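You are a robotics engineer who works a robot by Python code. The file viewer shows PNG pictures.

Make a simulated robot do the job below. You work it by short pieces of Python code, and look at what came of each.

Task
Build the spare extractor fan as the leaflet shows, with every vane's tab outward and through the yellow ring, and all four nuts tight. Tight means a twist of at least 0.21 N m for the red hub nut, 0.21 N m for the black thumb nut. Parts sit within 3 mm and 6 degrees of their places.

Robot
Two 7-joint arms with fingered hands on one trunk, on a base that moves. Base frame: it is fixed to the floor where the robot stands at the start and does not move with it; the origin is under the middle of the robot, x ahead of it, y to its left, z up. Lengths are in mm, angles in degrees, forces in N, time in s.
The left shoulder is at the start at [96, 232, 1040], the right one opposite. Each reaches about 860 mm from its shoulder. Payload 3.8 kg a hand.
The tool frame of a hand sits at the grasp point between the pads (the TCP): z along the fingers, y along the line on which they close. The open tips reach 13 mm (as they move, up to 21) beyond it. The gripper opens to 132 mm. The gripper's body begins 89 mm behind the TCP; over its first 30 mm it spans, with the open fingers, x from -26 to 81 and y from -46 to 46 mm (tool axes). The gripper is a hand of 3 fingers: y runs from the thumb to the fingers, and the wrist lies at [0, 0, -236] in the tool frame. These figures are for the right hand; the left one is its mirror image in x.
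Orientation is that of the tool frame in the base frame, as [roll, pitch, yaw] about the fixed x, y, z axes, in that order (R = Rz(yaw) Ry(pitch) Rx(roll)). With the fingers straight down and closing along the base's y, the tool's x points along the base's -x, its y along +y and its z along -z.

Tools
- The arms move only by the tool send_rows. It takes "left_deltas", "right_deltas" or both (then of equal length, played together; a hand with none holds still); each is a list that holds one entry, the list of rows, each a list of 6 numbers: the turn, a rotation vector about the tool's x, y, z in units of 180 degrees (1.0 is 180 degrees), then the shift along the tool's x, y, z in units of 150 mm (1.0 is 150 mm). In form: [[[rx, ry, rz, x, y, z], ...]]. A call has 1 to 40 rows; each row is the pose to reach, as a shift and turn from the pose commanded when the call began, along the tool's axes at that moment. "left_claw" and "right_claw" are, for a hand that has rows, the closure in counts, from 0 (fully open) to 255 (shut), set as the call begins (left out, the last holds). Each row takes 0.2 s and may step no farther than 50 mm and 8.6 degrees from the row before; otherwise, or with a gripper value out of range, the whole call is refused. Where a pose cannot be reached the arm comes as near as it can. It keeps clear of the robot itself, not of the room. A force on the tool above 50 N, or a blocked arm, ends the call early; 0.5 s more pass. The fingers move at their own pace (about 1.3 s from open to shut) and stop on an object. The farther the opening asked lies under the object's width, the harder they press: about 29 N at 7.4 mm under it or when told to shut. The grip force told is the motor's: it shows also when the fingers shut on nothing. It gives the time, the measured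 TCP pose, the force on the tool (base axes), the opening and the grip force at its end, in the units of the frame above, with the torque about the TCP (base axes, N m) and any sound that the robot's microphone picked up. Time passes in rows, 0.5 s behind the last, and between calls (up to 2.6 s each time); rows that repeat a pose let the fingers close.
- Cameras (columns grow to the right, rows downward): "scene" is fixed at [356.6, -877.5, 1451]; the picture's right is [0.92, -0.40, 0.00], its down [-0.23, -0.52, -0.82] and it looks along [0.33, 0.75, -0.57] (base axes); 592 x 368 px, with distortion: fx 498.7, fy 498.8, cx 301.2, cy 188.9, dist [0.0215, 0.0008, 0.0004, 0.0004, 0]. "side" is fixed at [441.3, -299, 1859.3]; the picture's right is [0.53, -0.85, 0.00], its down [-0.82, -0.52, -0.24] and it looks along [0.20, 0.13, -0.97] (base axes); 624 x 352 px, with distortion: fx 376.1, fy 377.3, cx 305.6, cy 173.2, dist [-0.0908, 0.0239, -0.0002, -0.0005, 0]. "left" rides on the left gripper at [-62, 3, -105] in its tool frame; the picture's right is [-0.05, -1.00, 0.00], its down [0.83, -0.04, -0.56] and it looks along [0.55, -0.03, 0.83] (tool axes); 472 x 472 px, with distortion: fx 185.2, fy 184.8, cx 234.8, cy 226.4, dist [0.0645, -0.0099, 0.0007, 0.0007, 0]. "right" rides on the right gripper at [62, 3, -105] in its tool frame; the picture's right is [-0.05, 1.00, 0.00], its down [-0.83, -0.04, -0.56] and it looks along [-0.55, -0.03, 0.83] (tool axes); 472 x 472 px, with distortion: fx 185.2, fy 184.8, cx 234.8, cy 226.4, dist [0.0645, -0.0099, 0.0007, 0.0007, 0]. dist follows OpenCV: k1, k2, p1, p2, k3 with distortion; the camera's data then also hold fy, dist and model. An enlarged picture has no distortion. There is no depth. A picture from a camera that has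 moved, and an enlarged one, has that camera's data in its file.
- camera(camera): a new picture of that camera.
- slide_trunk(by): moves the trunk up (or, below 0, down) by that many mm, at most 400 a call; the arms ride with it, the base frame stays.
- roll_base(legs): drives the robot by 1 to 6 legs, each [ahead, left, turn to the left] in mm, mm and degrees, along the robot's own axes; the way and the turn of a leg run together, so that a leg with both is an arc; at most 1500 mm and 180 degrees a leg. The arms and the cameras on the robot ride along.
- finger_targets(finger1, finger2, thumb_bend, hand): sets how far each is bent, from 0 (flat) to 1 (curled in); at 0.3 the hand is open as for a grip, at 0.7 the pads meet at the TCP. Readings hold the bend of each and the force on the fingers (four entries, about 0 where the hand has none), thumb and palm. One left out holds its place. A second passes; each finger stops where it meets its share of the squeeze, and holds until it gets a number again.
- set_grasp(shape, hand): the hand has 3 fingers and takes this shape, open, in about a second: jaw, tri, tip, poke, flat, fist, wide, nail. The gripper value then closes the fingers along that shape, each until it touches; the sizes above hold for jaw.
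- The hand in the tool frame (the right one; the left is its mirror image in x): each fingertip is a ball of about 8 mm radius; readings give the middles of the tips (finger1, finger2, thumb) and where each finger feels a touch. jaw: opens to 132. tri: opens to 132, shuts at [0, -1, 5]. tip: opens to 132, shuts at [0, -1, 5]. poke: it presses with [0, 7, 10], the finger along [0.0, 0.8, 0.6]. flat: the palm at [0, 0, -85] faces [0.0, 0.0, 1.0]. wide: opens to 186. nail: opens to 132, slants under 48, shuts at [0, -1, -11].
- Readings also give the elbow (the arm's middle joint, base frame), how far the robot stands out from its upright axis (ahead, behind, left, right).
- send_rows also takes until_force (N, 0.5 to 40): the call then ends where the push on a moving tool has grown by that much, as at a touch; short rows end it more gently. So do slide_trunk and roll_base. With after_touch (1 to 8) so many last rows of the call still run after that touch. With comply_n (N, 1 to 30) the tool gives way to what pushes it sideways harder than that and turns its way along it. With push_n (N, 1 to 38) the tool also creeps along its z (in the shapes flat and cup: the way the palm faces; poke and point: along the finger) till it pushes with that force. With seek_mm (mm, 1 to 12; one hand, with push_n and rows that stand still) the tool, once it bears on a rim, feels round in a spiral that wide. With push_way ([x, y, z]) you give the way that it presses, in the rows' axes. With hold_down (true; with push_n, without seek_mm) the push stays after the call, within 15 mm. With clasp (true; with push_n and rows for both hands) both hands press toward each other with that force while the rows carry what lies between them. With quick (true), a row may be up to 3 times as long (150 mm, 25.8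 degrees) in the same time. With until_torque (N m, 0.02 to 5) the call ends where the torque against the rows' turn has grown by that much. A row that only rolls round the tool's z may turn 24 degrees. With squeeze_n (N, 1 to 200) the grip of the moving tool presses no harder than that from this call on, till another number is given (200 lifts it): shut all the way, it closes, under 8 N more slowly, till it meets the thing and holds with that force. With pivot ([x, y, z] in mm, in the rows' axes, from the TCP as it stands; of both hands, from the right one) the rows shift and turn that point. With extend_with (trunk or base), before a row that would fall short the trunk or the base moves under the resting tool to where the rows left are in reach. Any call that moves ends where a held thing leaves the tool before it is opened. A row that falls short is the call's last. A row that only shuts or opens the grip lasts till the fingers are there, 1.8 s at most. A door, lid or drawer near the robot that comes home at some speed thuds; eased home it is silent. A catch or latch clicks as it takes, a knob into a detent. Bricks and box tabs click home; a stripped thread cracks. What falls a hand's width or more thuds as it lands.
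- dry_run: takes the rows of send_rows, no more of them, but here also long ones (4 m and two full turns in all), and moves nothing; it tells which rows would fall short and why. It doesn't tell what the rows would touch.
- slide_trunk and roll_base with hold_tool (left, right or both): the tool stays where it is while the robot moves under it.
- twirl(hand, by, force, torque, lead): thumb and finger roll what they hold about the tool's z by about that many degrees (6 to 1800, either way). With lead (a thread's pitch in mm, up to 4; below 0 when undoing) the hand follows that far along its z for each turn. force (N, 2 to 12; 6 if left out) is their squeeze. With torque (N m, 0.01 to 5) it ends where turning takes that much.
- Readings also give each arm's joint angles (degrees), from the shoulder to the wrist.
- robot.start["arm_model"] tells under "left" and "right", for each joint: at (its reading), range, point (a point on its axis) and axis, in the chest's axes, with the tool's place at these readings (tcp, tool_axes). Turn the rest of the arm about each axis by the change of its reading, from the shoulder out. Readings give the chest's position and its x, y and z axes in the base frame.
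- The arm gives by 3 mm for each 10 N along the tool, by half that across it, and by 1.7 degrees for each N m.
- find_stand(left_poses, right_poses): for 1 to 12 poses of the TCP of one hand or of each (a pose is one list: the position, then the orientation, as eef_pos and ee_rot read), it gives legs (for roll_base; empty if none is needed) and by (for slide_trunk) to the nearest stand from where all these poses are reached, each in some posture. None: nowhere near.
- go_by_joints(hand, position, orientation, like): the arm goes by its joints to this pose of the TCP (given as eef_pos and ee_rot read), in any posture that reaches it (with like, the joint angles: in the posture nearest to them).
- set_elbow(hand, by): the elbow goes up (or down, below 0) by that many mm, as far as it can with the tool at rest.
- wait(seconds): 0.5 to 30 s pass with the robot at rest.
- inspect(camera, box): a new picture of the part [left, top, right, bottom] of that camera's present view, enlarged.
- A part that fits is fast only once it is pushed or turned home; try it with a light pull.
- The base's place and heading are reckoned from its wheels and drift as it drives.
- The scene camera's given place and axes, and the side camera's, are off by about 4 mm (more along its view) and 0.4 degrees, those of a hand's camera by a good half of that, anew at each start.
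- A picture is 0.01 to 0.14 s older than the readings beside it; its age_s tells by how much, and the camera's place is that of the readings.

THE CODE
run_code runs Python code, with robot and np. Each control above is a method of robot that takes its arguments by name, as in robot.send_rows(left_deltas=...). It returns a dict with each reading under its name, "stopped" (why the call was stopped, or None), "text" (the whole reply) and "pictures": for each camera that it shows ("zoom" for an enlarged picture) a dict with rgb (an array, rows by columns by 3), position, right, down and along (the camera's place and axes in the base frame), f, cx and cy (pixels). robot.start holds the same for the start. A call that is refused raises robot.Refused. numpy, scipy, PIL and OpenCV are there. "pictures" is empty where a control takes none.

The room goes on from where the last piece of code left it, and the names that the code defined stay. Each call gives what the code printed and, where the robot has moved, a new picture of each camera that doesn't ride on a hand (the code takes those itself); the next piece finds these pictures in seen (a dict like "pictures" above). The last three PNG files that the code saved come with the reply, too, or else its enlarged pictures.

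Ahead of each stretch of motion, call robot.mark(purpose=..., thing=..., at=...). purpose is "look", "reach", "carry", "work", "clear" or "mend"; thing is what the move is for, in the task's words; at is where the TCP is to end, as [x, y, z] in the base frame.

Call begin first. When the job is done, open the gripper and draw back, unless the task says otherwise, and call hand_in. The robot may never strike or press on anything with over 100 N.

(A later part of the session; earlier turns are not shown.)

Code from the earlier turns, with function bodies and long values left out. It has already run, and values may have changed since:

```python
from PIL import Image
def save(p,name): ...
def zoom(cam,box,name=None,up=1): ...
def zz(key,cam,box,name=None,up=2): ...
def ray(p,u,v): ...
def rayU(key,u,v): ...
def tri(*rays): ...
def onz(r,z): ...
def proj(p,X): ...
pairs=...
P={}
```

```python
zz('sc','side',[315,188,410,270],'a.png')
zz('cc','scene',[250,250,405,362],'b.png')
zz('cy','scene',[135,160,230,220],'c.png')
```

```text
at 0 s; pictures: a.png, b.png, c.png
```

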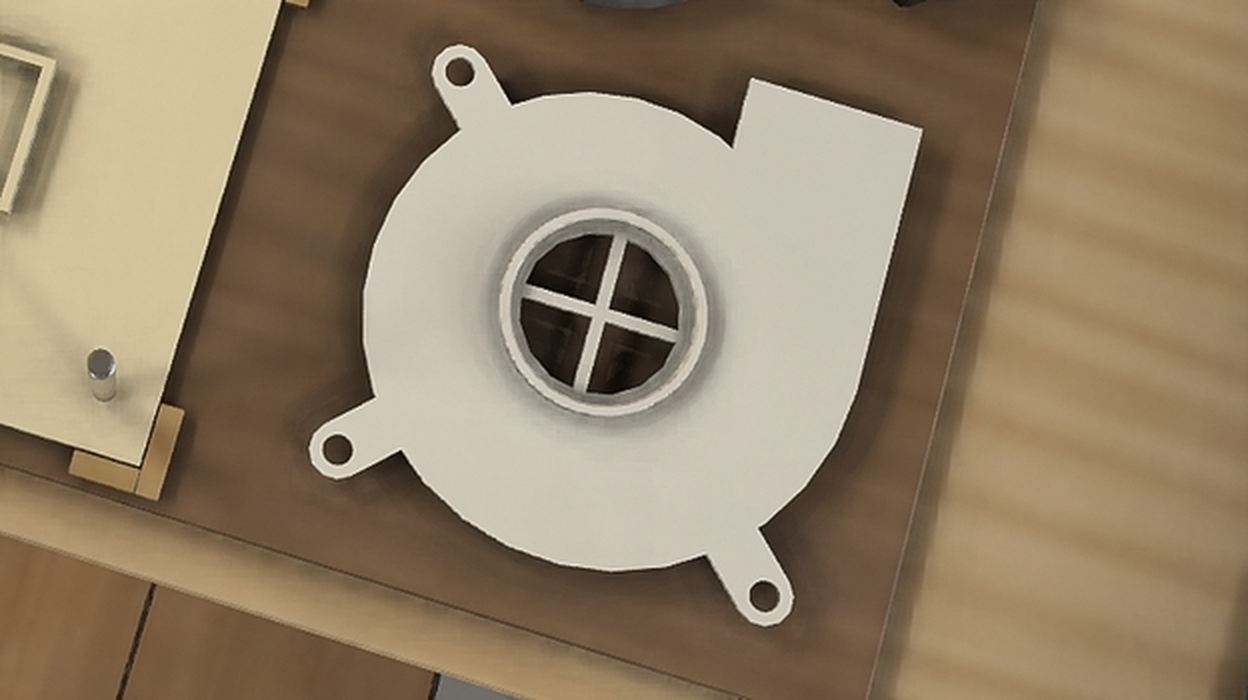

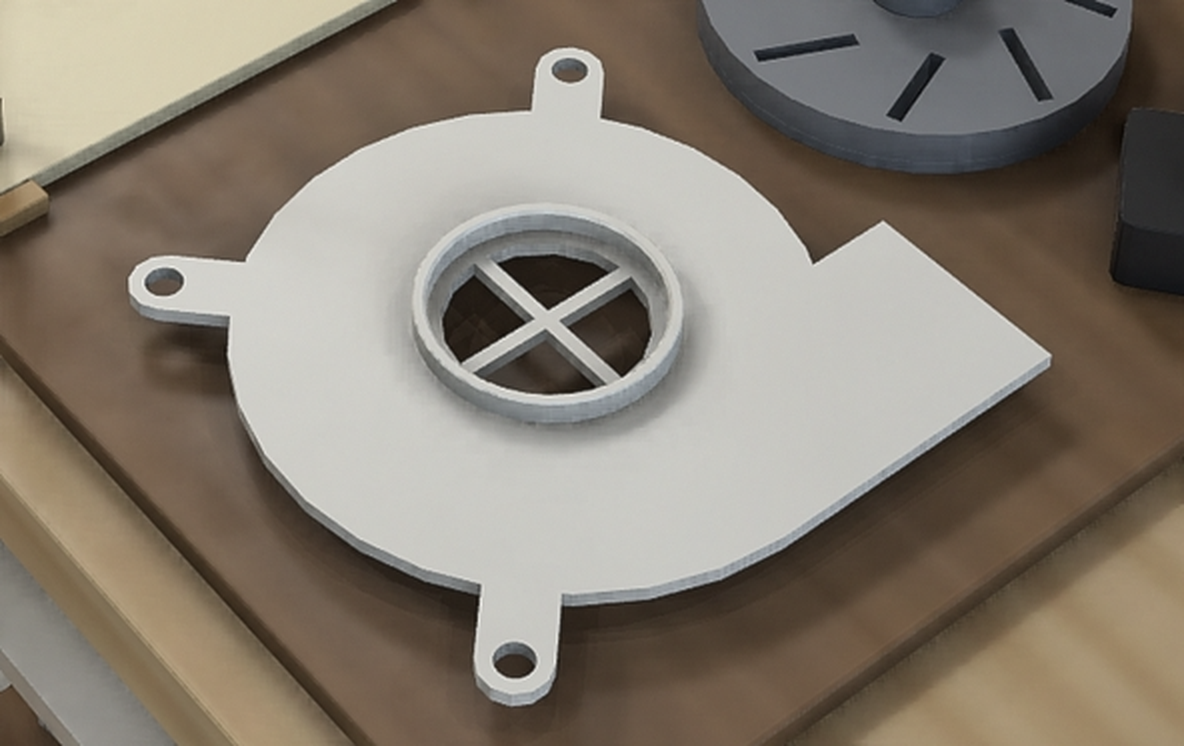

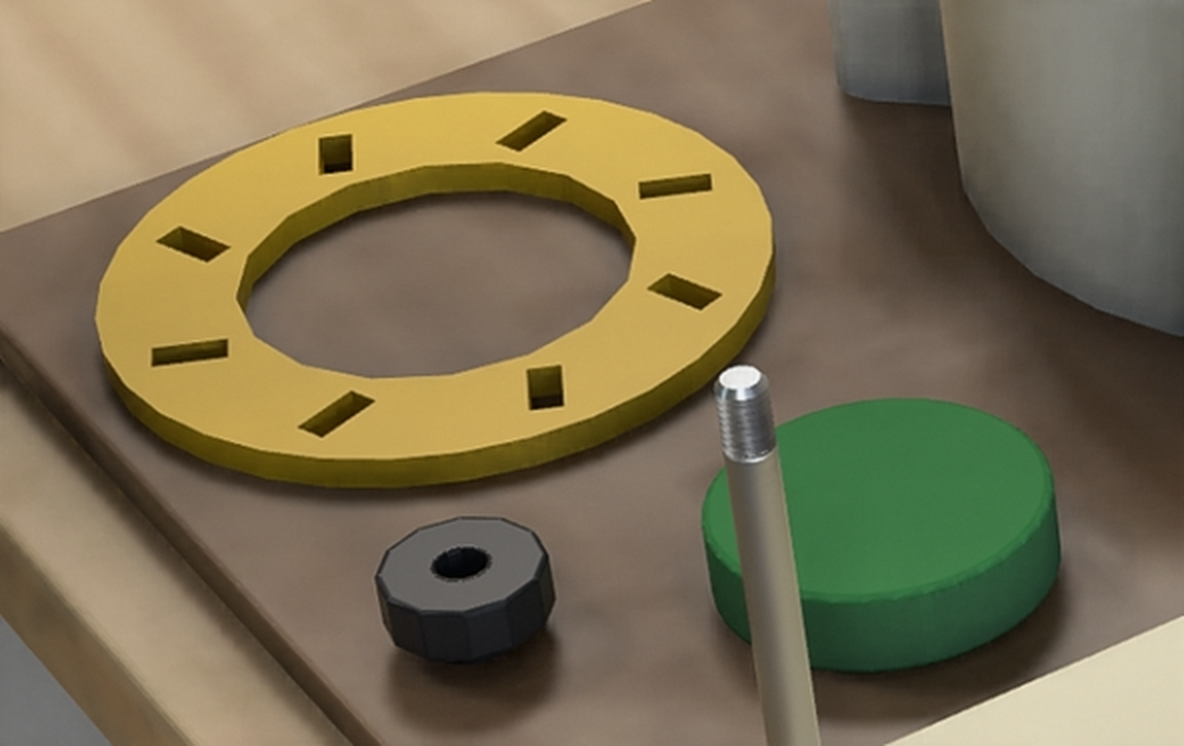

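```python
rl=robot.camera(camera='left'); rr=robot.camera(camera='right')
print(rl['text'])
pl=rl['pictures']['left']; pr=rr['pictures']['right']
print({k:(v if k!='rgb' else v.shape) for k,v in pl.items()})
print({k:(v if k!='rgb' else v.shape) for k,v in pr.items()})
Image.fromarray(pl['rgb']).resize((944,944),Image.LANCZOS).save('a.png')
Image.fromarray(pr['rgb']).resize((944,944),Image.LANCZOS).save('b.png')
```

```text
taken
{'position': array([ 568.8,   20.7, 1212.6]), 'right': array([ 0.05, -1.  ,  0.  ]), 'down': array([-0.83, -0.04,  0.55]), 'along': array([-0.55, -0.03, -0.83]), 'f': 185.2, 'cx': 234.8, 'cy': 226.4, 'fy': 184.8, 'dist': array([ 0.06, -0.01,  0.  ,  0.  ,  0.  ]), 'model': 'radial', 'age_s': 0.019, 'rgb': (472, 472, 3)}
{'position': array([ 251.3, -307.2, 1219.8]), 'right': array([ 0.05,  1.  , -0.  ]), 'down': array([ 0.83, -0.04,  0.56]), 'along': array([ 0.55, -0.03, -0.83]), 'f': 185.2, 'cx': 234.8, 'cy': 226.4, 'fy': 184.8, 'dist': array([ 0.06, -0.01,  0.  ,  0.  ,  0.  ]), 'model': 'radial', 'age_s': 0.02, 'rgb': (472, 472, 3)}
at 0 s; pictures: a.png, b.png
```

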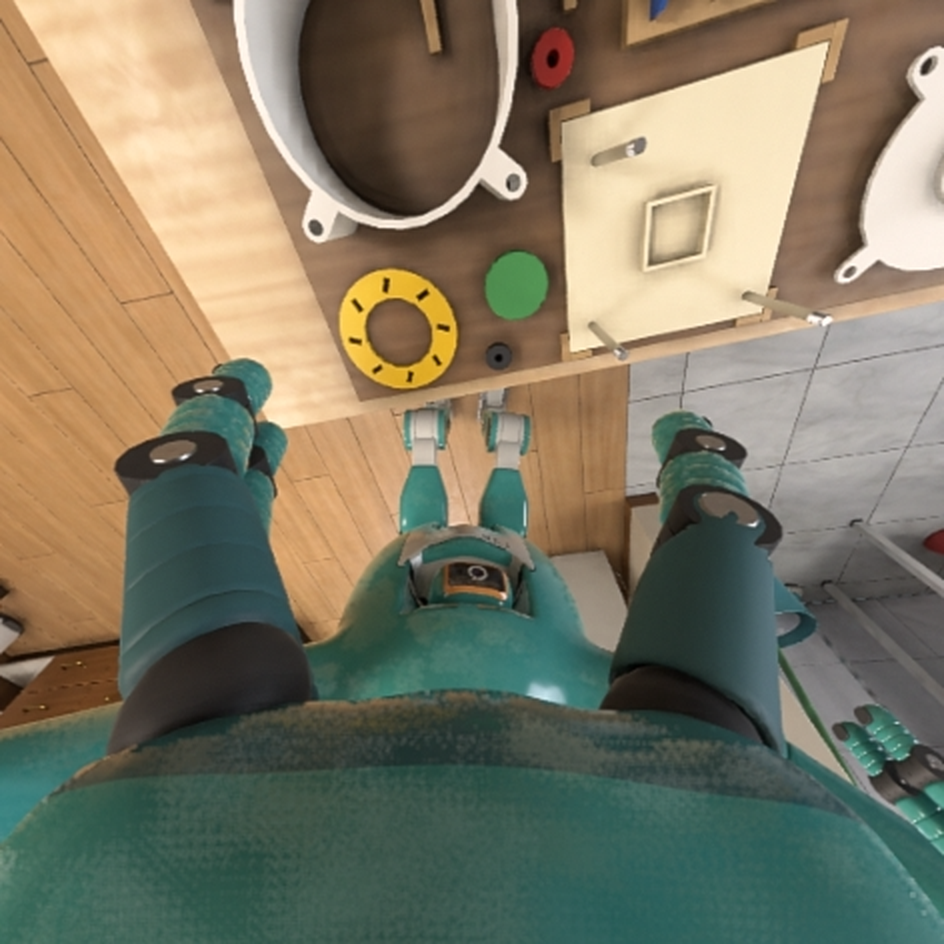

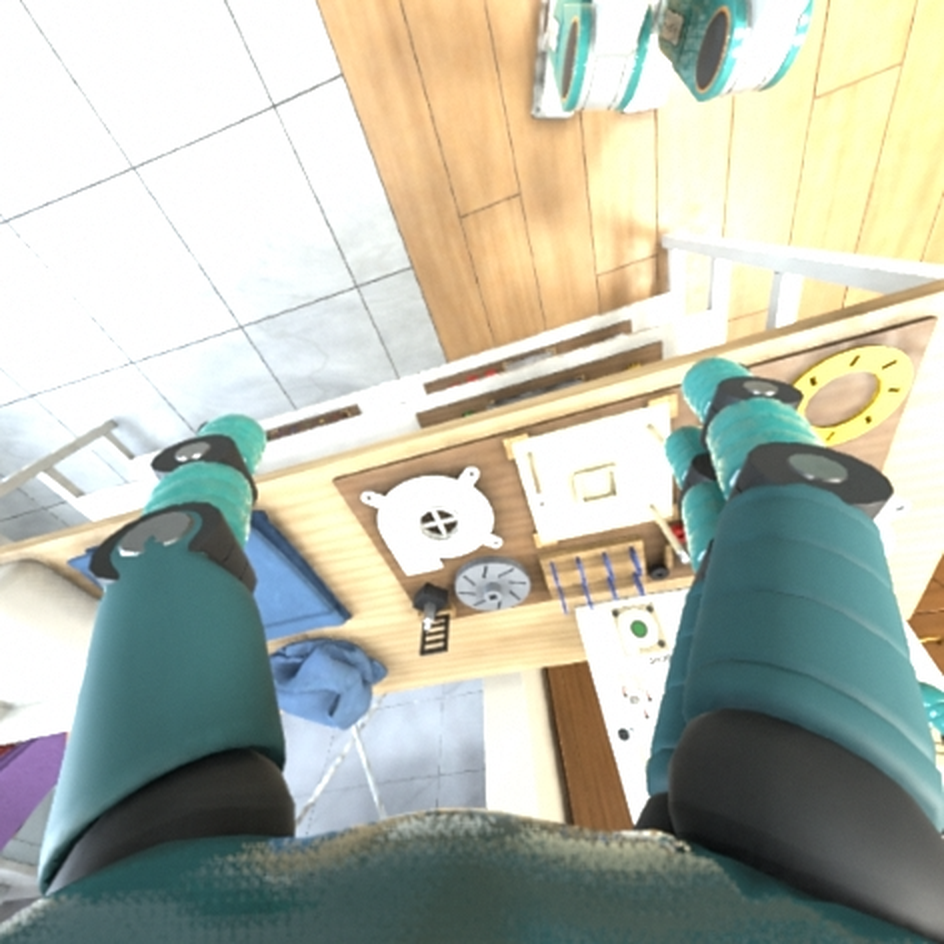

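```python
import time
C0=(P['sFL']+P['sFR']+P['sNR']+P['sNL'])/4
a0=np.radians(15.0); U=np.array([np.cos(a0),np.sin(a0),0]); V=np.array([-np.sin(a0),np.cos(a0),0])
def L(X): X=np.asarray(X); return np.array([(X-C0)@U,(X-C0)@V,X[2]-832.0])
prs={
'disc_hub':(('sr',386,303),('cr',398,214)),
'hole1':(('sr',367,272),('cr',396,190)),'hole2':(('sr',417,286),('cr',438,217)),'hole3':(('sr',404,333),('cr',398,240)),'hole4':(('sr',354,319),('cr',358,212)),
'slotA_out':(('sr',286,121),('cr',241,138)),'slotA_in':(('sr',296,233),('cr',282,215)),
'slotE_out':(('sr',468,523),('cr',555,413)),'slotE_in':(('sr',457,408),('cr',506,326)),
'shaft_top':(('sr',847,399),('cr',788,360)),
'gr_TL':(('sr',836,190),('cr',868,182)),'gr_TR':(('sr',1021,246),('cr',1043,292)),
'gr_BL':(('sr',763,271),('cr',813,402)),'gr_BR':(('sr',955,329),('cr',994,525)),
'gh_NR':(('sr',972,368),('cr',991,562)),'gh_NRb':(('sr',957,380),('cr',982,614)),
'matFR':(('sr',1020,203),('cr',1149,525)),
'red':(('sv',179,393),('cv',128,211)),'nut2':(('sv',405,138),('cv',487,154)),
'rackNL':(('sv',377,474),('cv',250,331)),'rackNR':(('sv',978,651),('cv',703,678)),'rackFR':(('sv',1098,253),('cv',1080,480)),'rackNRb':(('sv',973,663),('cv',703,725)),
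'hA':(('sh',430,90),('ch',595,54)),'hC':(('sh',692,574),('ch',456,417)),'hOutR':(('sh',883,138),('ch',1008,233)),'hOutRb':(('sh',909,232),('ch',1010,492)),
'cA':(('sc',460,72),('cc',570,69)),'cB':(('sc',337,450),('cc',164,281)),'cC':(('sc',764,596),('cc',514,659)),'cX':(('sc',600,314),('cc',548,321)),
'cO1':(('sc',751,78),('cc',883,221)),'cO2':(('sc',922,129),('cc',1051,356)),
'y1':(('sy',362,157),('cy',336,154)),'y2':(('sy',502,151),('cy',532,131)),'y3':(('sy',599,244),('cy',675,186)),'y4':(('sy',596,382),('cy',684,291)),
'y5':(('sy',494,486),('cy',546,388)),'y6':(('sy',350,492),('cy',336,414)),'y7':(('sy',253,397),('cy',190,352)),'y8':(('sy',258,258),('cy',193,244)),
'nut1':(('sy',722,586),('cy',461,563)),
}
for k,(a,b) in prs.items():
    P[k],e=tri(rayU(*a),rayU(*b)); 
for k in P: print(k,P[k],L(P[k]))
print('nut3',L(onz(rayU('sh',392,95),842)))
```

```text
pFL [623.71 -46.64 831.42] [90.66 89.79 -0.58]
pFR [ 669.81 -220.07  830.23] [ 90.3  -89.66  -1.77]
pNR [ 495.49 -266.97  832.22] [-90.22 -89.85   0.22]
pNL [448.99 -93.51 833.61] [-90.24  89.74   1.61]
At [602.8  -78.97 926.2 ] [62.09 63.97 94.2 ]
Bt [ 477.86 -109.07  927.65] [-66.38  67.24  95.65]
Ct [ 509.59 -244.66  926.76] [-70.83 -71.95  94.76]
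Ab [602.65 -79.08 832.44] [61.92 63.91  0.44]
Bb [ 477.33 -108.23  833.01] [-66.68  68.18   1.01]
Cb [ 509.55 -244.56  832.05] [-70.84 -71.84   0.05]
sFL [ 577.56 -125.18  841.69] [25.76 25.87  9.69]
sFR [ 591.25 -174.98  841.44] [ 26.09 -25.77   9.44]
sNR [ 541.12 -188.54  841.12] [-25.84 -25.9    9.12]
sNL [ 527.58 -138.65  842.  ] [-26.   25.8  10. ]
nutB [442.48 -17.37 842.62] [-76.82 164.97  10.62]
green [510.23 -27.79 843.02] [-14.07 137.37  11.02]
disc_hub [ 760.22 -295.05  854.83] [ 158.23 -185.48   22.83]
hole1 [ 764.51 -287.31  854.29] [ 164.37 -179.12   22.29]
hole2 [ 767.9  -299.23  854.6 ] [ 164.56 -191.51   22.6 ]
hole3 [ 756.03 -302.34  854.6 ] [ 152.29 -191.45   22.6 ]
hole4 [ 752.82 -290.53  854.43] [ 152.24 -179.21   22.43]
slotA_out [ 770.68 -245.89  843.37] [ 181.05 -140.7    11.37]
slotA_in [ 760.81 -264.47  833.76] [ 166.71 -156.1     1.76]
slotE_out [ 746.7  -346.77  840.16] [ 131.78 -231.94    8.16]
slotE_in [ 758.85 -326.    845.29] [ 148.89 -215.03   13.29]
shaft_top [ 786.45 -396.42  887.25] [ 157.32 -290.19   55.25]
gr_TL [ 823.7  -369.21  899.89] [ 200.35 -273.54   67.89]
gr_TR [ 834.49 -411.54  900.42] [ 199.82 -317.23   68.42]
gr_BL [ 820.63 -368.53  839.18] [ 197.56 -272.09    7.18]
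gr_BR [ 832.22 -414.88  840.25] [ 196.76 -319.86    8.25]
gh_NR [ 825.74 -422.91  839.76] [ 188.42 -325.95    7.76]
gh_NRb [ 826.68 -423.01  824.56] [ 189.3  -326.28   -7.44]
matFR [ 875.73 -415.14  823.17] [ 238.72 -331.38   -8.83]
red [653.36 -32.23 840.69] [123.03  96.04   8.69]
nut2 [735.21 -42.5  839.99] [199.43  64.94   7.99]
rackNL [662.05 -81.94 838.38] [118.56  45.77   6.38]
rackNR [ 700.17 -223.22  837.53] [ 118.81 -100.56    5.53]
rackFR [ 799.1  -196.9   836.84] [ 221.18 -100.74    4.84]
rackNRb [ 700.45 -222.89  825.2 ] [ 119.16 -100.32   -6.8 ]
hA [675.1  159.35 903.61] [193.61 275.47  71.61]
hC [583.81  -7.61 904.12] [ 62.22 137.82  72.12]
hOutR [740.2   24.16 902.38] [221.51 128.03  70.38]
hOutRb [739.6   22.79 824.93] [220.57 126.86  -7.07]
cA [ 657.94 -288.52  839.49] [  61.12 -152.71    7.49]
cB [ 532.35 -317.52  839.98] [ -67.69 -148.21    7.98]
cC [ 564.63 -454.29  839.52] [ -71.92 -288.67    7.52]
cX [ 614.19 -366.72  838.74] [  -1.38 -216.92    6.74]
cO1 [ 706.84 -369.99  838.37] [  87.26 -244.06    6.37]
cO2 [ 721.68 -425.39  837.91] [  87.27 -301.41    5.91]
y1 [465.8  125.67 835.05] [-17.27 297.1    3.05]
y2 [490.61  89.27 853.72] [ -2.73 255.52  21.72]
y3 [495.93  51.07 861.04] [ -7.48 217.24  29.04]
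y4 [479.66  31.67 853.99] [-28.21 202.71  21.99]
y5 [450.42  43.13 834.43] [-53.49 221.35   2.43]
y6 [423.98  82.   811.84] [-68.97 265.74 -20.16]
y7 [417.23 123.37 802.46] [-64.78 307.45 -29.54]
y8 [434.98 141.05 813.02] [-43.06 319.93 -18.98]
nut1 [442.56 -17.48 841.9 ] [-76.77 164.84   9.9 ]
nut3 [207.2  313.52  10.  ]
at 0 s; pictures: none, as the robot has not moved
```

```python
from scipy.spatial.transform import Rotation as Rot
def B(u,v,z): return C0*np.array([1,1,0])+U*u+V*v+np.array([0,0,832.0+z])
def pose(u,v,z,yaw=195): return list(np.round(B(u,v,z),1))+[180,0,yaw]
Rp=[pose(157,-290,40),pose(200,-295,60),pose(200,-295,160),pose(158,-185,20),pose(0,0,30),pose(0,0,170),pose(0,-217,10),pose(195,30,30),pose(195,30,130),pose(-70,-72,90)]
Lp=[pose(207,313,0),pose(130,210,60),pose(130,210,190),pose(-35,260,0),pose(0,0,180),pose(123,96,0),pose(199,65,0),pose(-77,165,0),pose(62,64,90)]
r=robot.find_stand(left_poses=[[float(x) for x in p] for p in Lp],right_poses=[[float(x) for x in p] for p in Rp]); print(r)
r=robot.camera(camera='side'); ps=r['pictures']['side']
r=robot.camera(camera='scene'); pc=r['pictures']['scene']
zz('s_body','side',[0,170,330,352],'a.png')
zz('c_body','scene',[0,100,300,368],'b.png')
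zz('r_body','right',[150,0,472,240],'c.png')
```

```text
{'stopped': None, 'text': 'legs: [[225.0, -150.0, 0.0], [0.0, 0.0, 30.0]]\nby: -100.0', 'legs': [[225.0, -150.0, 0.0], [0.0, 0.0, 30.0]], 'by': -100.0, 'pictures': {}}
at 0 s; pictures: scene, side, a.png, b.png, c.png
```

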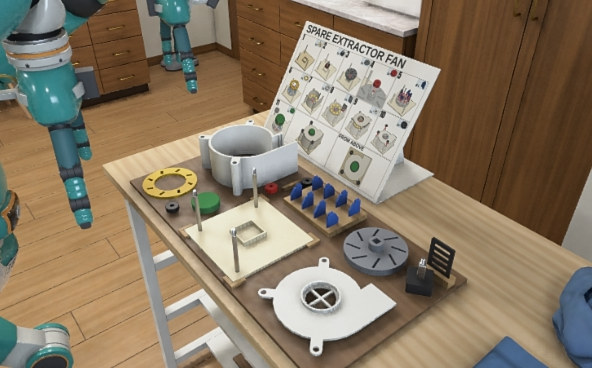

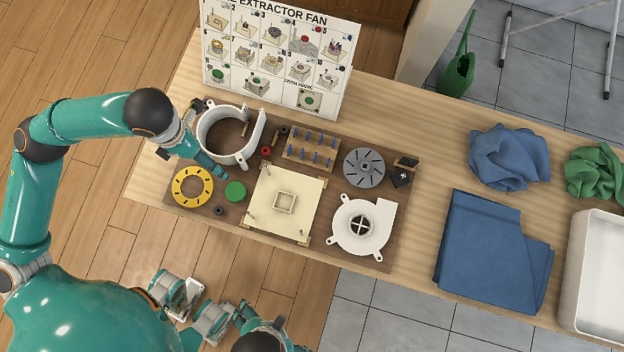

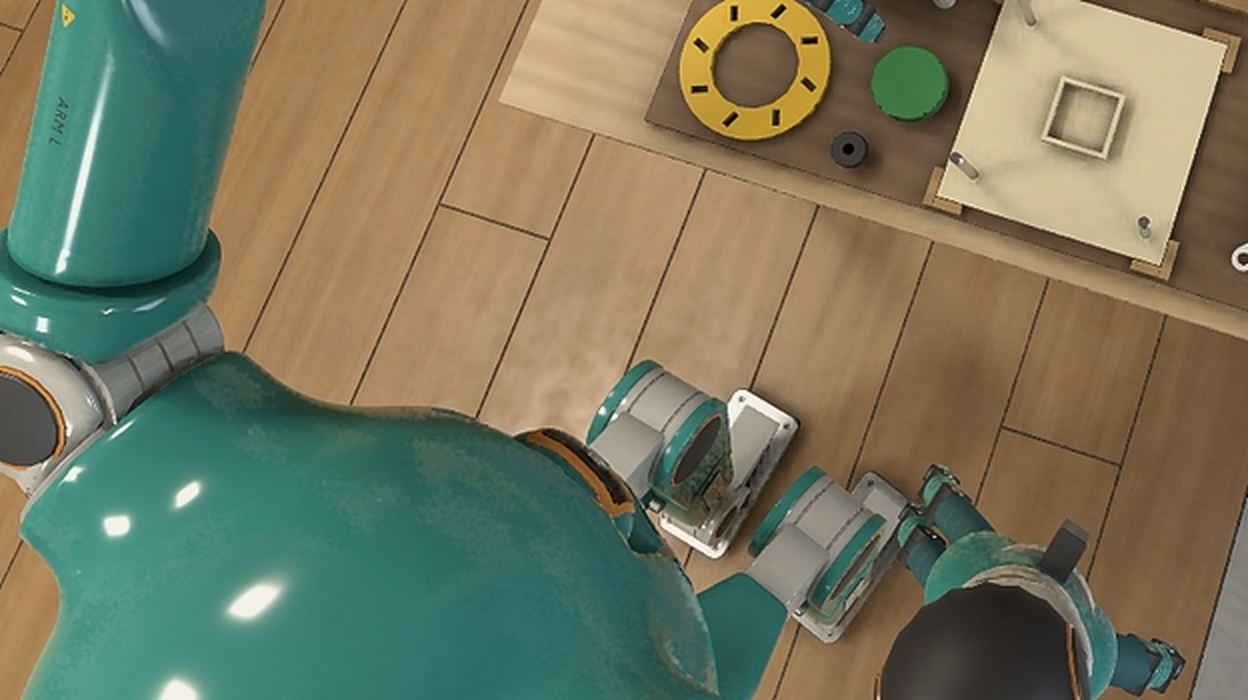

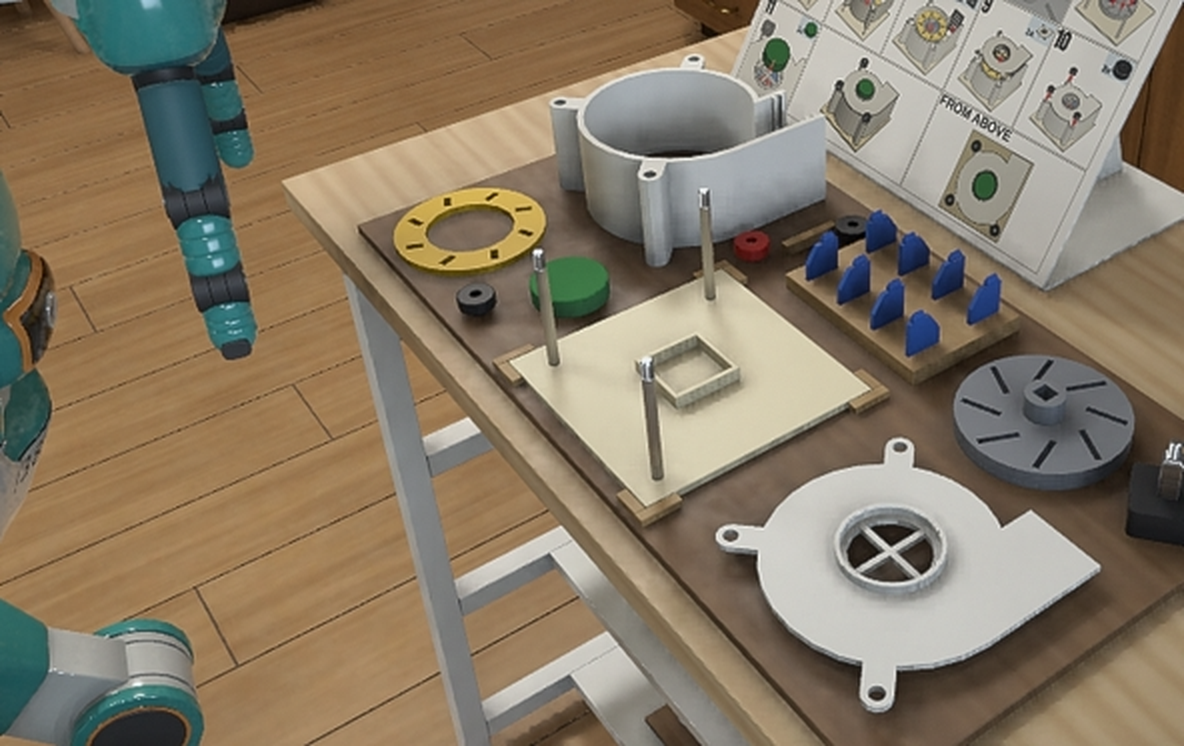

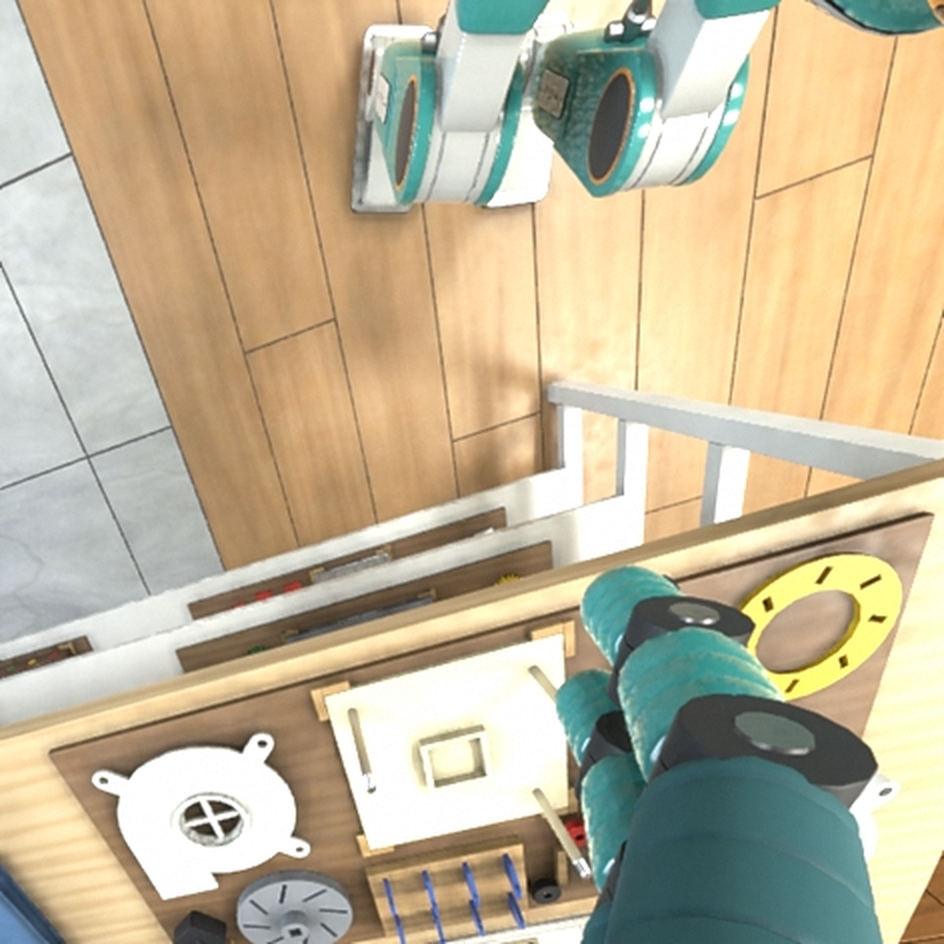

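```python
for n,a,b in [('kneeL',('s_body',680,378),('r_body',660,185)),('kneeR',('s_body',848,490),('r_body',448,200)),('kneeR2',('s_body',848,490),('c_body',170,680)),('chest',('s_body',590,462),('c_body',48,305))]:
    x,e=tri(rayU(*a),rayU(*b)); print(n,x,e)
print('toe',onz(rayU('s_body',770,405),20), onz(rayU('r_body',380,212),20))
print('table corner',L(tri(rayU('s_body',499,101),rayU('c_body',282,182))[0]))
for px in [(700,168),(1240,335)]: print(L(onz(rayU('s_body',*px),816)))
print('leg foot',L(onz(rayU('r_body',550,390),0)))
print('shelf1',tri(rayU('r_body',622,495),rayU('c_body',548,553)),L(tri(rayU('r_body',622,495),rayU('c_body',548,553))[0]))
print('shelf0',L(tri(rayU('r_body',565,468),rayU('c_body',572,674))[0]))
print('leaflet',L(tri(rayU('sv',1036,40),rayU('cv',1160,392))[0]))
zz('s_l','side',[190,0,380,130],'a.png');zz('c_l','scene',[255,10,455,210],'b.png')
```

```text
kneeL [153.35 104.69 437.51] [0.82, 0.82]
kneeR [148.82 -99.97 401.1 ] [1.06, 1.06]
kneeR2 [ 196.04 -137.42  672.38] [7.79, 7.79]
chest [175.74 -10.88 908.07] [3.07, 3.07]
toe [105.67 100.83  20.  ] [ 108.46 -108.72   20.  ]
table corner [-120.3   449.85  -14.85]
[-125.17  278.85  -16.  ]
[-122.56 -161.91  -16.  ]
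leg foot [ -77.91  417.1  -832.  ]
shelf1 (array([498.  , 244.18, 288.79]), [0.21, 0.21]) [  44.51  403.24 -543.21]
shelf0 [  52.35  413.46 -768.48]
leaflet [277.23 -71.07 -15.76]
at 0 s; pictures: a.png, b.png
```

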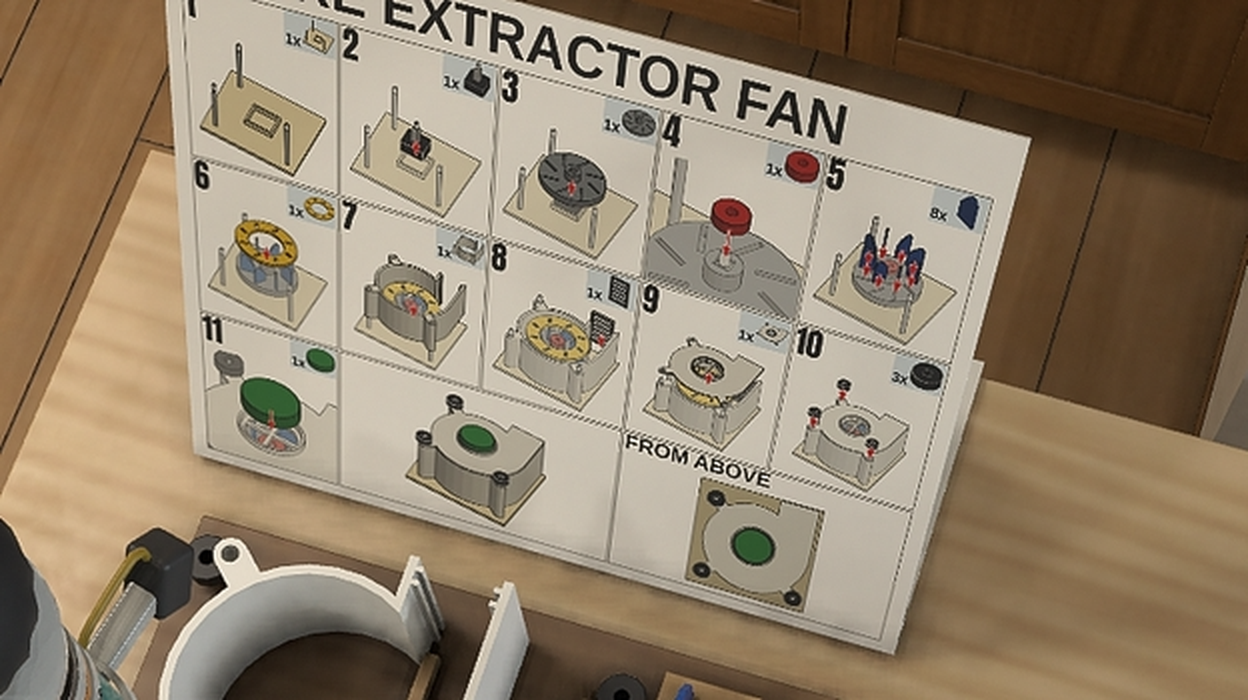

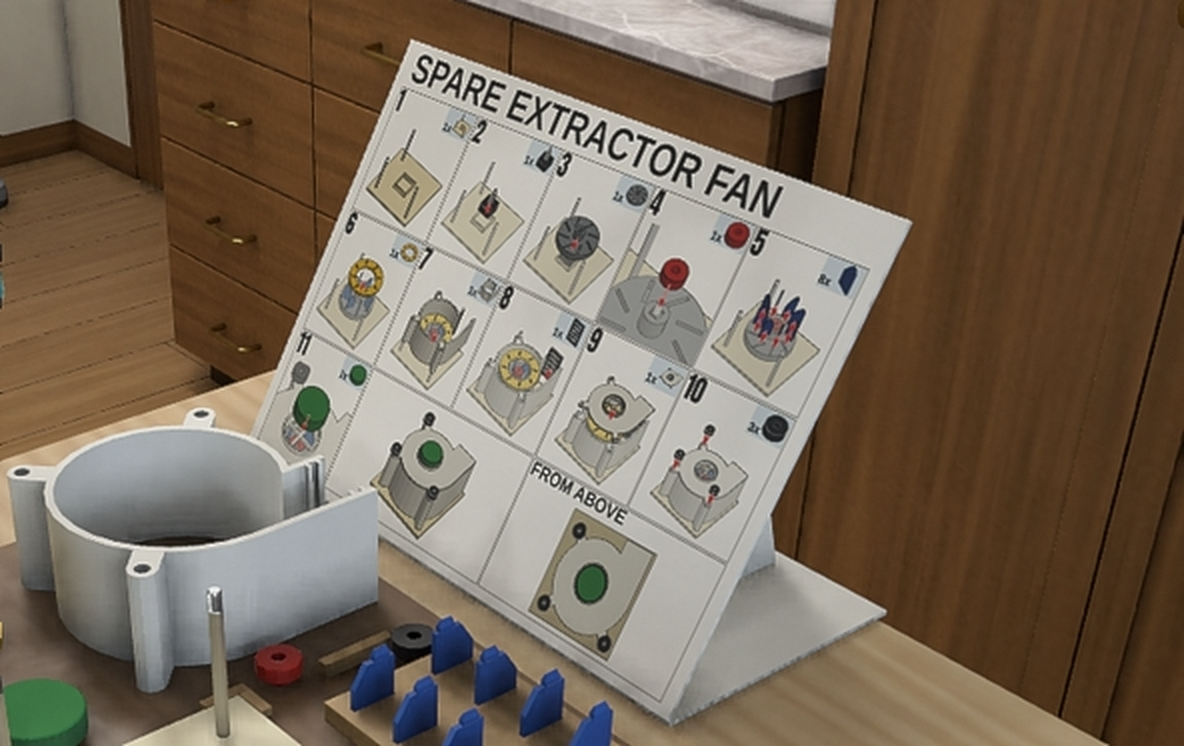

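```python
from scipy.optimize import least_squares
AM=robot.start['arm_model']
def orth(R):
    u,s,vt=np.linalg.svd(R); return u@vt
def fk_chest(side,q,pts=False):
    m=AM[side]; R=np.eye(3); t=np.zeros(3); ps=[]
    for i in range(7):
        ax=np.array(m['axis'][i]); ax=ax/np.linalg.norm(ax); p=np.array(m['point'][i])
        ps.append(R@p+t)
        Ri=Rot.from_rotvec(ax*np.radians(q[i]-m['at'][i])).as_matrix(); ti=p-Ri@p
        t=R@ti+t; R=R@Ri
    T=orth(np.array(m['tool_axes']).T)
    if pts: return R@np.array(m['tcp'])+t,R@T,np.array(ps)
    return R@np.array(m['tcp'])+t,R@T
S0=robot.start
Rc=orth(np.array(S0['chest axes']).T); pc0=np.array(S0['chest position'])
for s in ['left','right']:
    p,R,ps_=fk_chest(s,S0[s+'_joint angles'],True); print(Rc@p+pc0,Rot.from_matrix(Rc@R).as_euler('xyz',degrees=True),Rc@ps_[3]+pc0,Rc@ps_[1]+pc0)
def Rdown(yaw): return Rot.from_euler('xyz',[180,0,yaw],degrees=True).as_matrix()
def ik(side,p,R,chest,q0,w=0.02,qpref=None):
    pcx,Rcx=chest
    pl=Rcx.T@(np.asarray(p)-pcx); Rl=Rcx.T@R
    rg=np.array(AM[side]['range']); qpref=q0 if qpref is None else qpref
    def f(q):
        a,b=fk_chest(side,q)
        return np.r_[a-pl,np.degrees(Rot.from_matrix(Rl.T@b).as_rotvec())*3,w*(q-qpref)]
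    r=least_squares(f,np.clip(q0,rg[:,0]+1.01,rg[:,1]-1.01),bounds=(rg[:,0]+1,rg[:,1]-1))
    return r.x,np.linalg.norm(r.fun[:6])
def chest_at(u,v,head=15):
    Rz=Rot.from_euler('z',head,degrees=True).as_matrix(); o=B(u,v,-832)
    return o+Rz@(pc0-np.array([-1,-1.8,0])),Rz@Rc
tasksR={'motor':(157,-290,35),'grille':(200,-295,60),'grille_hi':(200,-295,170),'disc':(158,-185,20),'asm':(0,0,35),'asm_hi':(0,0,170),'cover':(0,-217,10),'rackFL':(195,25,35),'rackFLhi':(195,25,130),'rackNR':(145,-80,35),'postC':(-70,-72,90),'postB':(-67,68,90),'postA':(62,64,90),'red':(123,96,5),'nut2':(199,65,5)}
tasksL={'nut3':(207,313,0),'hous':(130,210,60),'hous_hi':(130,210,190),'ring':(-35,260,0),'asm_hi':(0,0,190),'asm':(0,0,60),'red':(123,96,0),'nut2':(199,65,0),'nut1':(-77,165,0),'postA':(62,64,90),'postB':(-67,68,90),'postC':(-70,-72,90),'rackFR':(195,-80,35)}
for u0 in [-360]:
    ch=chest_at(u0,0)
    for side,T in (('right',tasksR),('left',tasksL)):
        for k,x in T.items():
            q,e=ik(side,B(*x),Rdown(195),ch,np.array(S0[side+'_joint angles']))
            el=ch[1]@fk_chest(side,q,True)[2][3]+ch[0]
            print(u0,side,k,np.round(q),round(e,1),np.round(L(el)))
```

```text
[ 506.77   17.65 1106.71] [-179.98   -0.03 -179.91] [ 372.77  247.22 1206.09] [  95.71  233.1  1039.13]
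[ 311.33 -308.64 1114.99] [-179.97    0.06  179.94] [ 102.22 -481.69 1225.66] [  85.46 -239.3  1011.71]
-360 right motor [-13. 146.  34.  95. -49.  66. 120.] 0.0 [ -96. -409.  376.]
-360 right grille [-26. 146.  52.  80. -54.  77. 117.] 0.0 [ -72. -409.  346.]
-360 right grille_hi [-26. 146.  70.  68. -59.  97. 117.] 0.1 [ -73. -405.  353.]
-360 right disc [-51. 146.  90.  96. -75.  82. 144.] 6.8 [ -46. -418.  280.]
-360 right asm [-39. 146.  87. 127. -68.  59. 171.] 72.5 [ -57. -409.  321.]
-360 right asm_hi [-20. 146.  89. 119. -51.  72. 171.] 65.8 [ -91. -399.  379.]
-360 right cover [  8. 145.  25. 134. -56.  52. 148.] 0.0 [-149. -413.  415.]
-360 right rackFL [-50. 146.  90. 109. -79.  51. 158.] 126.5 [ -46. -417.  284.]
-360 right rackFLhi [-39. 146.  90. 105. -69.  58. 156.] 123.4 [ -57. -409.  322.]
-360 right rackNR [-48. 146.  90. 107. -75.  70. 156.] 52.7 [ -48. -415.  293.]
-360 right postC [ -9. 146.  73. 133. -47.  66. 171.] 25.5 [-112. -398.  400.]
-360 right postB [-23. 146.  83. 132. -52.  50. 171.] 109.0 [ -83. -401.  368.]
-360 right postA [-37. 146.  90. 121. -68.  54. 171.] 114.7 [ -60. -408.  328.]
-360 right red [-53. 146.  90. 120. -85.  43. 170.] 155.4 [ -45. -419.  275.]
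-360 right nut2 [-55. 146.  90. 112. -85.  43. 162.] 155.5 [ -44. -421.  269.]
-360 left nut3 [116.  79. -81.  91. -80.  86. -52.] 0.0 [-45. 473. 250.]
-360 left hous [123.  77. -75. 110. -75.  93. -28.] 0.0 [-37. 457. 275.]
-360 left hous_hi [135.  74. -69.  98. -67. 109. -31.] 0.0 [-34. 435. 319.]
-360 left ring [ 61.  75.  -7. 143. -80. 114. -13.] 6.9 [-115.  518.  112.]
-360 left asm_hi [146.  47. -68. 107. -57.  99.   8.] 0.0 [ 14. 292. 364.]
-360 left asm [131.  45. -73. 119. -73.  90.  14.] 0.0 [ 45. 296. 288.]
-360 left red [120.  58. -77. 108. -82.  88. -13.] 0.0 [ 27. 379. 242.]
-360 left nut2 [122.  48. -78.  87. -83.  89. -25.] 0.0 [ 49. 324. 237.]
-360 left nut1 [ 88.  57. -36. 143. -75. 114.  15.] 28.2 [ -6. 423. 115.]
-360 left postA [130.  57. -71. 114. -71.  94.  -2.] 0.0 [ 24. 359. 294.]
-360 left postB [137.  58. -69. 137. -62.  87.  20.] 0.0 [ 12. 356. 327.]
-360 left postC [141.  31. -72. 115. -67.  88.  26.] 0.0 [ 36. 208. 328.]
-360 left rackFR [130.  24. -79.  63. -80.  92. -23.] 0.0 [ 54. 183. 255.]
at 0 s; pictures: none, as the robot has not moved
```

```python
qn=np.array([125,55,-70,105,-70,88,0.])
for u0 in [-360,-390]:
    ch=chest_at(u0,0)
    for side,T,yaw in (('right',tasksR,15),('left',tasksL,195)):
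        for k,x in T.items():
            q,e=ik(side,B(*x),Rdown(yaw),ch,qn)
            el=ch[1]@fk_chest(side,q,True)[2][3]+ch[0]
            print(u0,side,k,np.round(q),round(e,1),np.round(L(el)))
```

```text
-360 right motor [115.  85. -74. 104. -78.  91. -44.] 0.0 [ -70. -485.  260.]
-360 right grille [118.  79. -74.  91. -79.  95. -50.] 0.0 [ -45. -463.  262.]
-360 right grille_hi [129.  76. -70.  81. -76. 110. -52.] 0.0 [ -37. -442.  299.]
-360 right disc [118.  71. -75. 105. -80.  90. -29.] 0.0 [ -12. -431.  250.]
-360 right asm [129.  46. -74. 122. -76.  88.  15.] 0.0 [  47. -295.  274.]
-360 right asm_hi [142.  48. -66. 111. -60.  99.   9.] 0.0 [  22. -292.  347.]
-360 right cover [115.  90. -73. 141. -77.  85. -13.] 0.0 [ -95. -500.  267.]
-360 right rackFL [128.  35. -78.  75. -80.  92. -22.] 0.0 [  58. -240.  256.]
-360 right rackFLhi [136.  35. -75.  68. -75. 101. -25.] 0.0 [  46. -227.  303.]
-360 right rackNR [123.  56. -76. 101. -79.  92. -17.] 0.0 [  32. -356.  257.]
-360 right postC [135.  59. -66. 138. -62.  89.  21.] 0.0 [  11. -360.  319.]
-360 right postB [141.  33. -71. 117. -67.  88.  26.] 0.0 [  37. -212.  326.]
-360 right postA [135.  36. -74.  97. -73.  94.   3.] 0.0 [  48. -233.  299.]
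-360 right red [128.  27. -80.  83. -81.  88.  -7.] 0.0 [  58. -196.  247.]
-360 right nut2 [127.  28. -80.  68. -82.  89. -22.] 0.0 [  59. -199.  241.]
-360 left nut3 [113.  79. -77.  91. -81.  88. -52.] 0.0 [-45. 474. 243.]
-360 left hous [120.  77. -72. 110. -76.  94. -28.] 0.0 [-35. 458. 267.]
-360 left hous_hi [132.  73. -65.  98. -68. 110. -30.] 0.0 [-31. 435. 312.]
-360 left ring [ 61.  75.  -7. 143. -80. 114. -13.] 6.9 [-115.  518.  112.]
-360 left asm_hi [144.  46. -66. 107. -58. 100.   9.] 0.0 [ 18. 290. 357.]
-360 left asm [132.  45. -73. 119. -73.  90.  14.] 0.0 [ 45. 296. 290.]
-360 left red [120.  58. -77. 108. -82.  88. -13.] 0.0 [ 27. 379. 243.]
-360 left nut2 [122.  48. -79.  87. -83.  89. -25.] 0.0 [ 49. 323. 239.]
-360 left nut1 [ 88.  57. -36. 143. -75. 114.  15.] 28.2 [ -6. 423. 115.]
-360 left postA [130.  57. -71. 114. -71.  95.  -2.] 0.0 [ 25. 359. 291.]
-360 left postB [135.  57. -67. 137. -63.  89.  21.] 0.0 [ 16. 355. 319.]
-360 left postC [141.  31. -71. 115. -67.  88.  26.] 0.0 [ 36. 208. 327.]
-360 left rackFR [131.  24. -79.  63. -80.  92. -23.] 0.0 [ 54. 183. 256.]
-390 right motor [116.  81. -75.  96. -79.  92. -47.] 0.0 [ -81. -470.  256.]
-390 right grille [119.  75. -75.  83. -80.  96. -54.] 0.0 [ -56. -445.  260.]
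-390 right grille_hi [131.  71. -73.  72. -78. 109. -57.] 0.0 [ -50. -421.  302.]
-390 right disc [118.  68. -76.  97. -81.  91. -34.] 0.0 [ -31. -417.  248.]
-390 right asm [128.  46. -75. 116. -77.  89.   9.] 0.0 [  18. -299.  270.]
-390 right asm_hi [141.  47. -67. 106. -62. 100.   4.] 0.0 [  -5. -292.  340.]
-390 right cover [115.  88. -73. 134. -78.  86. -17.] 0.0 [-113. -493.  263.]
-390 right rackFL [128.  32. -79.  66. -80.  92. -28.] 0.0 [  28. -223.  254.]
-390 right rackFLhi [137.  31. -76.  57. -77. 101. -32.] 0.0 [  16. -206.  301.]
-390 right rackNR [124.  54. -76.  94. -80.  92. -22.] 0.0 [   7. -345.  256.]
-390 right postC [133.  60. -67. 134. -64.  91.  15.] 0.0 [ -18. -366.  309.]
-390 right postB [139.  34. -72. 113. -68.  89.  20.] 0.0 [  11. -221.  318.]
-390 right postA [135.  35. -74.  91. -74.  95.  -3.] 0.0 [  19. -230.  295.]
-390 right red [128.  26. -80.  75. -81.  89. -13.] 0.0 [  27. -187.  244.]
-390 right nut2 [128.  24. -81.  57. -82.  90. -30.] 0.0 [  27. -179.  237.]
-390 left nut3 [114.  74. -78.  83. -82.  89. -56.] 0.0 [-56. 456. 239.]
-390 left hous [121.  73. -73. 103. -77.  95. -32.] 0.0 [-52. 445. 265.]
-390 left hous_hi [133.  70. -67.  91. -70. 111. -35.] 0.0 [-49. 420. 312.]
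-390 left ring [114.  98. -75. 142. -79.  82. -21.] 0.0 [-166.  527.  271.]
-390 left asm_hi [143.  46. -67. 102. -61. 102.   4.] 0.0 [ -8. 289. 350.]
-390 left asm [131.  45. -73. 114. -74.  91.   8.] 0.0 [ 15. 298. 285.]
-390 left red [120.  56. -78. 101. -82.  88. -18.] 0.0 [  2. 369. 241.]
-390 left nut2 [122.  45. -79.  78. -83.  89. -30.] 0.0 [ 23. 307. 237.]
-390 left nut1 [ 86.  59. -34. 143. -80. 114.  11.] 11.2 [-44. 432. 114.]
-390 left postA [129.  56. -71. 108. -73.  96.  -7.] 0.0 [ -2. 354. 288.]
-390 left postB [133.  58. -68. 132. -65.  91.  16.] 0.0 [-13. 362. 310.]
-390 left postC [139.  32. -72. 111. -69.  89.  21.] 0.0 [ 10. 216. 319.]
-390 left rackFR [131.  20. -80.  52. -80.  93. -30.] 0.0 [ 20. 162. 252.]
at 0 s; pictures: none, as the robot has not moved
```

```python
import cv2, pickle
from scipy import ndimage as ndi
CAMS={'scene':dict(w=592,h=368,fx=498.7,fy=498.8,cx=301.2,cy=188.9,dist=[0.0215,0.0008,0.0004,0.0004,0]),
'side':dict(w=624,h=352,fx=376.1,fy=377.3,cx=305.6,cy=173.2,dist=[-0.0908,0.0239,-0.0002,-0.0005,0]),
'left':dict(w=472,h=472,fx=185.2,fy=184.8,cx=234.8,cy=226.4,dist=[0.0645,-0.0099,0.0007,0.0007,0])}
CAMS['right']=CAMS['left']
def mosaic(cam,box,zf=6.0):
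    c=CAMS[cam]; tw,th=int(np.ceil(c['w']/zf)),int(np.ceil(c['h']/zf))
    l,t,r,b=[int(x) for x in box]
    l=max(l,0);t=max(t,0);r=min(r,c['w']);b=min(b,c['h'])
    def starts(a,b_,n,mx):
        if b_-a<=n: return [int(np.clip((a+b_-n)//2,0,mx-n))]
        k=int(np.ceil((b_-a-n)/(n*0.86)))+1
        return [int(round(x)) for x in np.linspace(a,b_-n,k)]
    tiles=[]
    for y in starts(t,b,th,c['h']):
        for x in starts(l,r,tw,c['w']):
            tiles.append(robot.inspect(camera=cam,box=[x,y,x+tw,y+th])['pictures']['zoom'])
    f=float(np.median([p['f'] for p in tiles]))
    x0=min(-p['cx']/p['f'] for p in tiles); x1=max((p['rgb'].shape[1]-1-p['cx'])/p['f'] for p in tiles)
    y0=min(-p['cy']/p['f'] for p in tiles); y1=max((p['rgb'].shape[0]-1-p['cy'])/p['f'] for p in tiles)
    cx,cy=-x0*f,-y0*f; W,H=int((x1-x0)*f)+1,int((y1-y0)*f)+1
    acc=np.zeros((H,W,3),np.float32); ws=np.zeros((H,W),np.float32)
    for p in tiles:
        s=f/p['f']; M=np.array([[s,0,cx-s*p['cx']],[0,s,cy-s*p['cy']]])
        h,w=p['rgb'].shape[:2]
        wy=np.minimum(np.arange(h),np.arange(h)[::-1]).clip(0,30); wx=np.minimum(np.arange(w),np.arange(w)[::-1]).clip(0,30)
        wt=(np.outer(wy,wx)/900.).astype(np.float32)
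        im=cv2.warpAffine(p['rgb'].astype(np.float32),M,(W,H),flags=cv2.INTER_CUBIC,borderMode=cv2.BORDER_REPLICATE)
        wt=cv2.warpAffine(wt,M,(W,H),flags=cv2.INTER_LINEAR)
        acc+=im*wt[...,None]; ws+=wt
    img=acc/np.maximum(ws,1e-6)[...,None]
    p=tiles[0]
    return dict(cam=cam,img=img.clip(0,255),valid=ws>0.01,f=f,cx=cx,cy=cy,position=np.array(p['position']),right=np.array(p['right']),down=np.array(p['down']),along=np.array(p['along']),fs=[q['f'] for q in tiles])
t0=time.time()
MS=mosaic('side',[160,92,430,272]); MC=mosaic('scene',[135,118,470,362])
print(time.time()-t0,MS['img'].shape,MS['fs'],MC['img'].shape,MC['fs'])
Image.fromarray(MS['img'].astype(np.uint8)).save('a.png');Image.fromarray(MC['img'].astype(np.uint8)).save('b.png')
```

```text
17.273479461669922 (1073, 1623, 3) [2190.0, 2219.3, 2196.5, 2209.5, 2232.6, 2212.7, 2206.2, 2229.2, 2212.7, 2170.9, 2209.5, 2180.5] (1461, 2003, 3) [2988.8, 2983.9, 2983.9, 2993.7, 2991.2, 2983.9, 2983.9, 2993.7, 2991.2, 2983.9, 2983.9, 2996.2, 2991.2, 2983.9, 2986.3, 2993.7, 2993.7, 2986.3, 2988.8, 2996.2]
at 0 s; pictures: a.png
```

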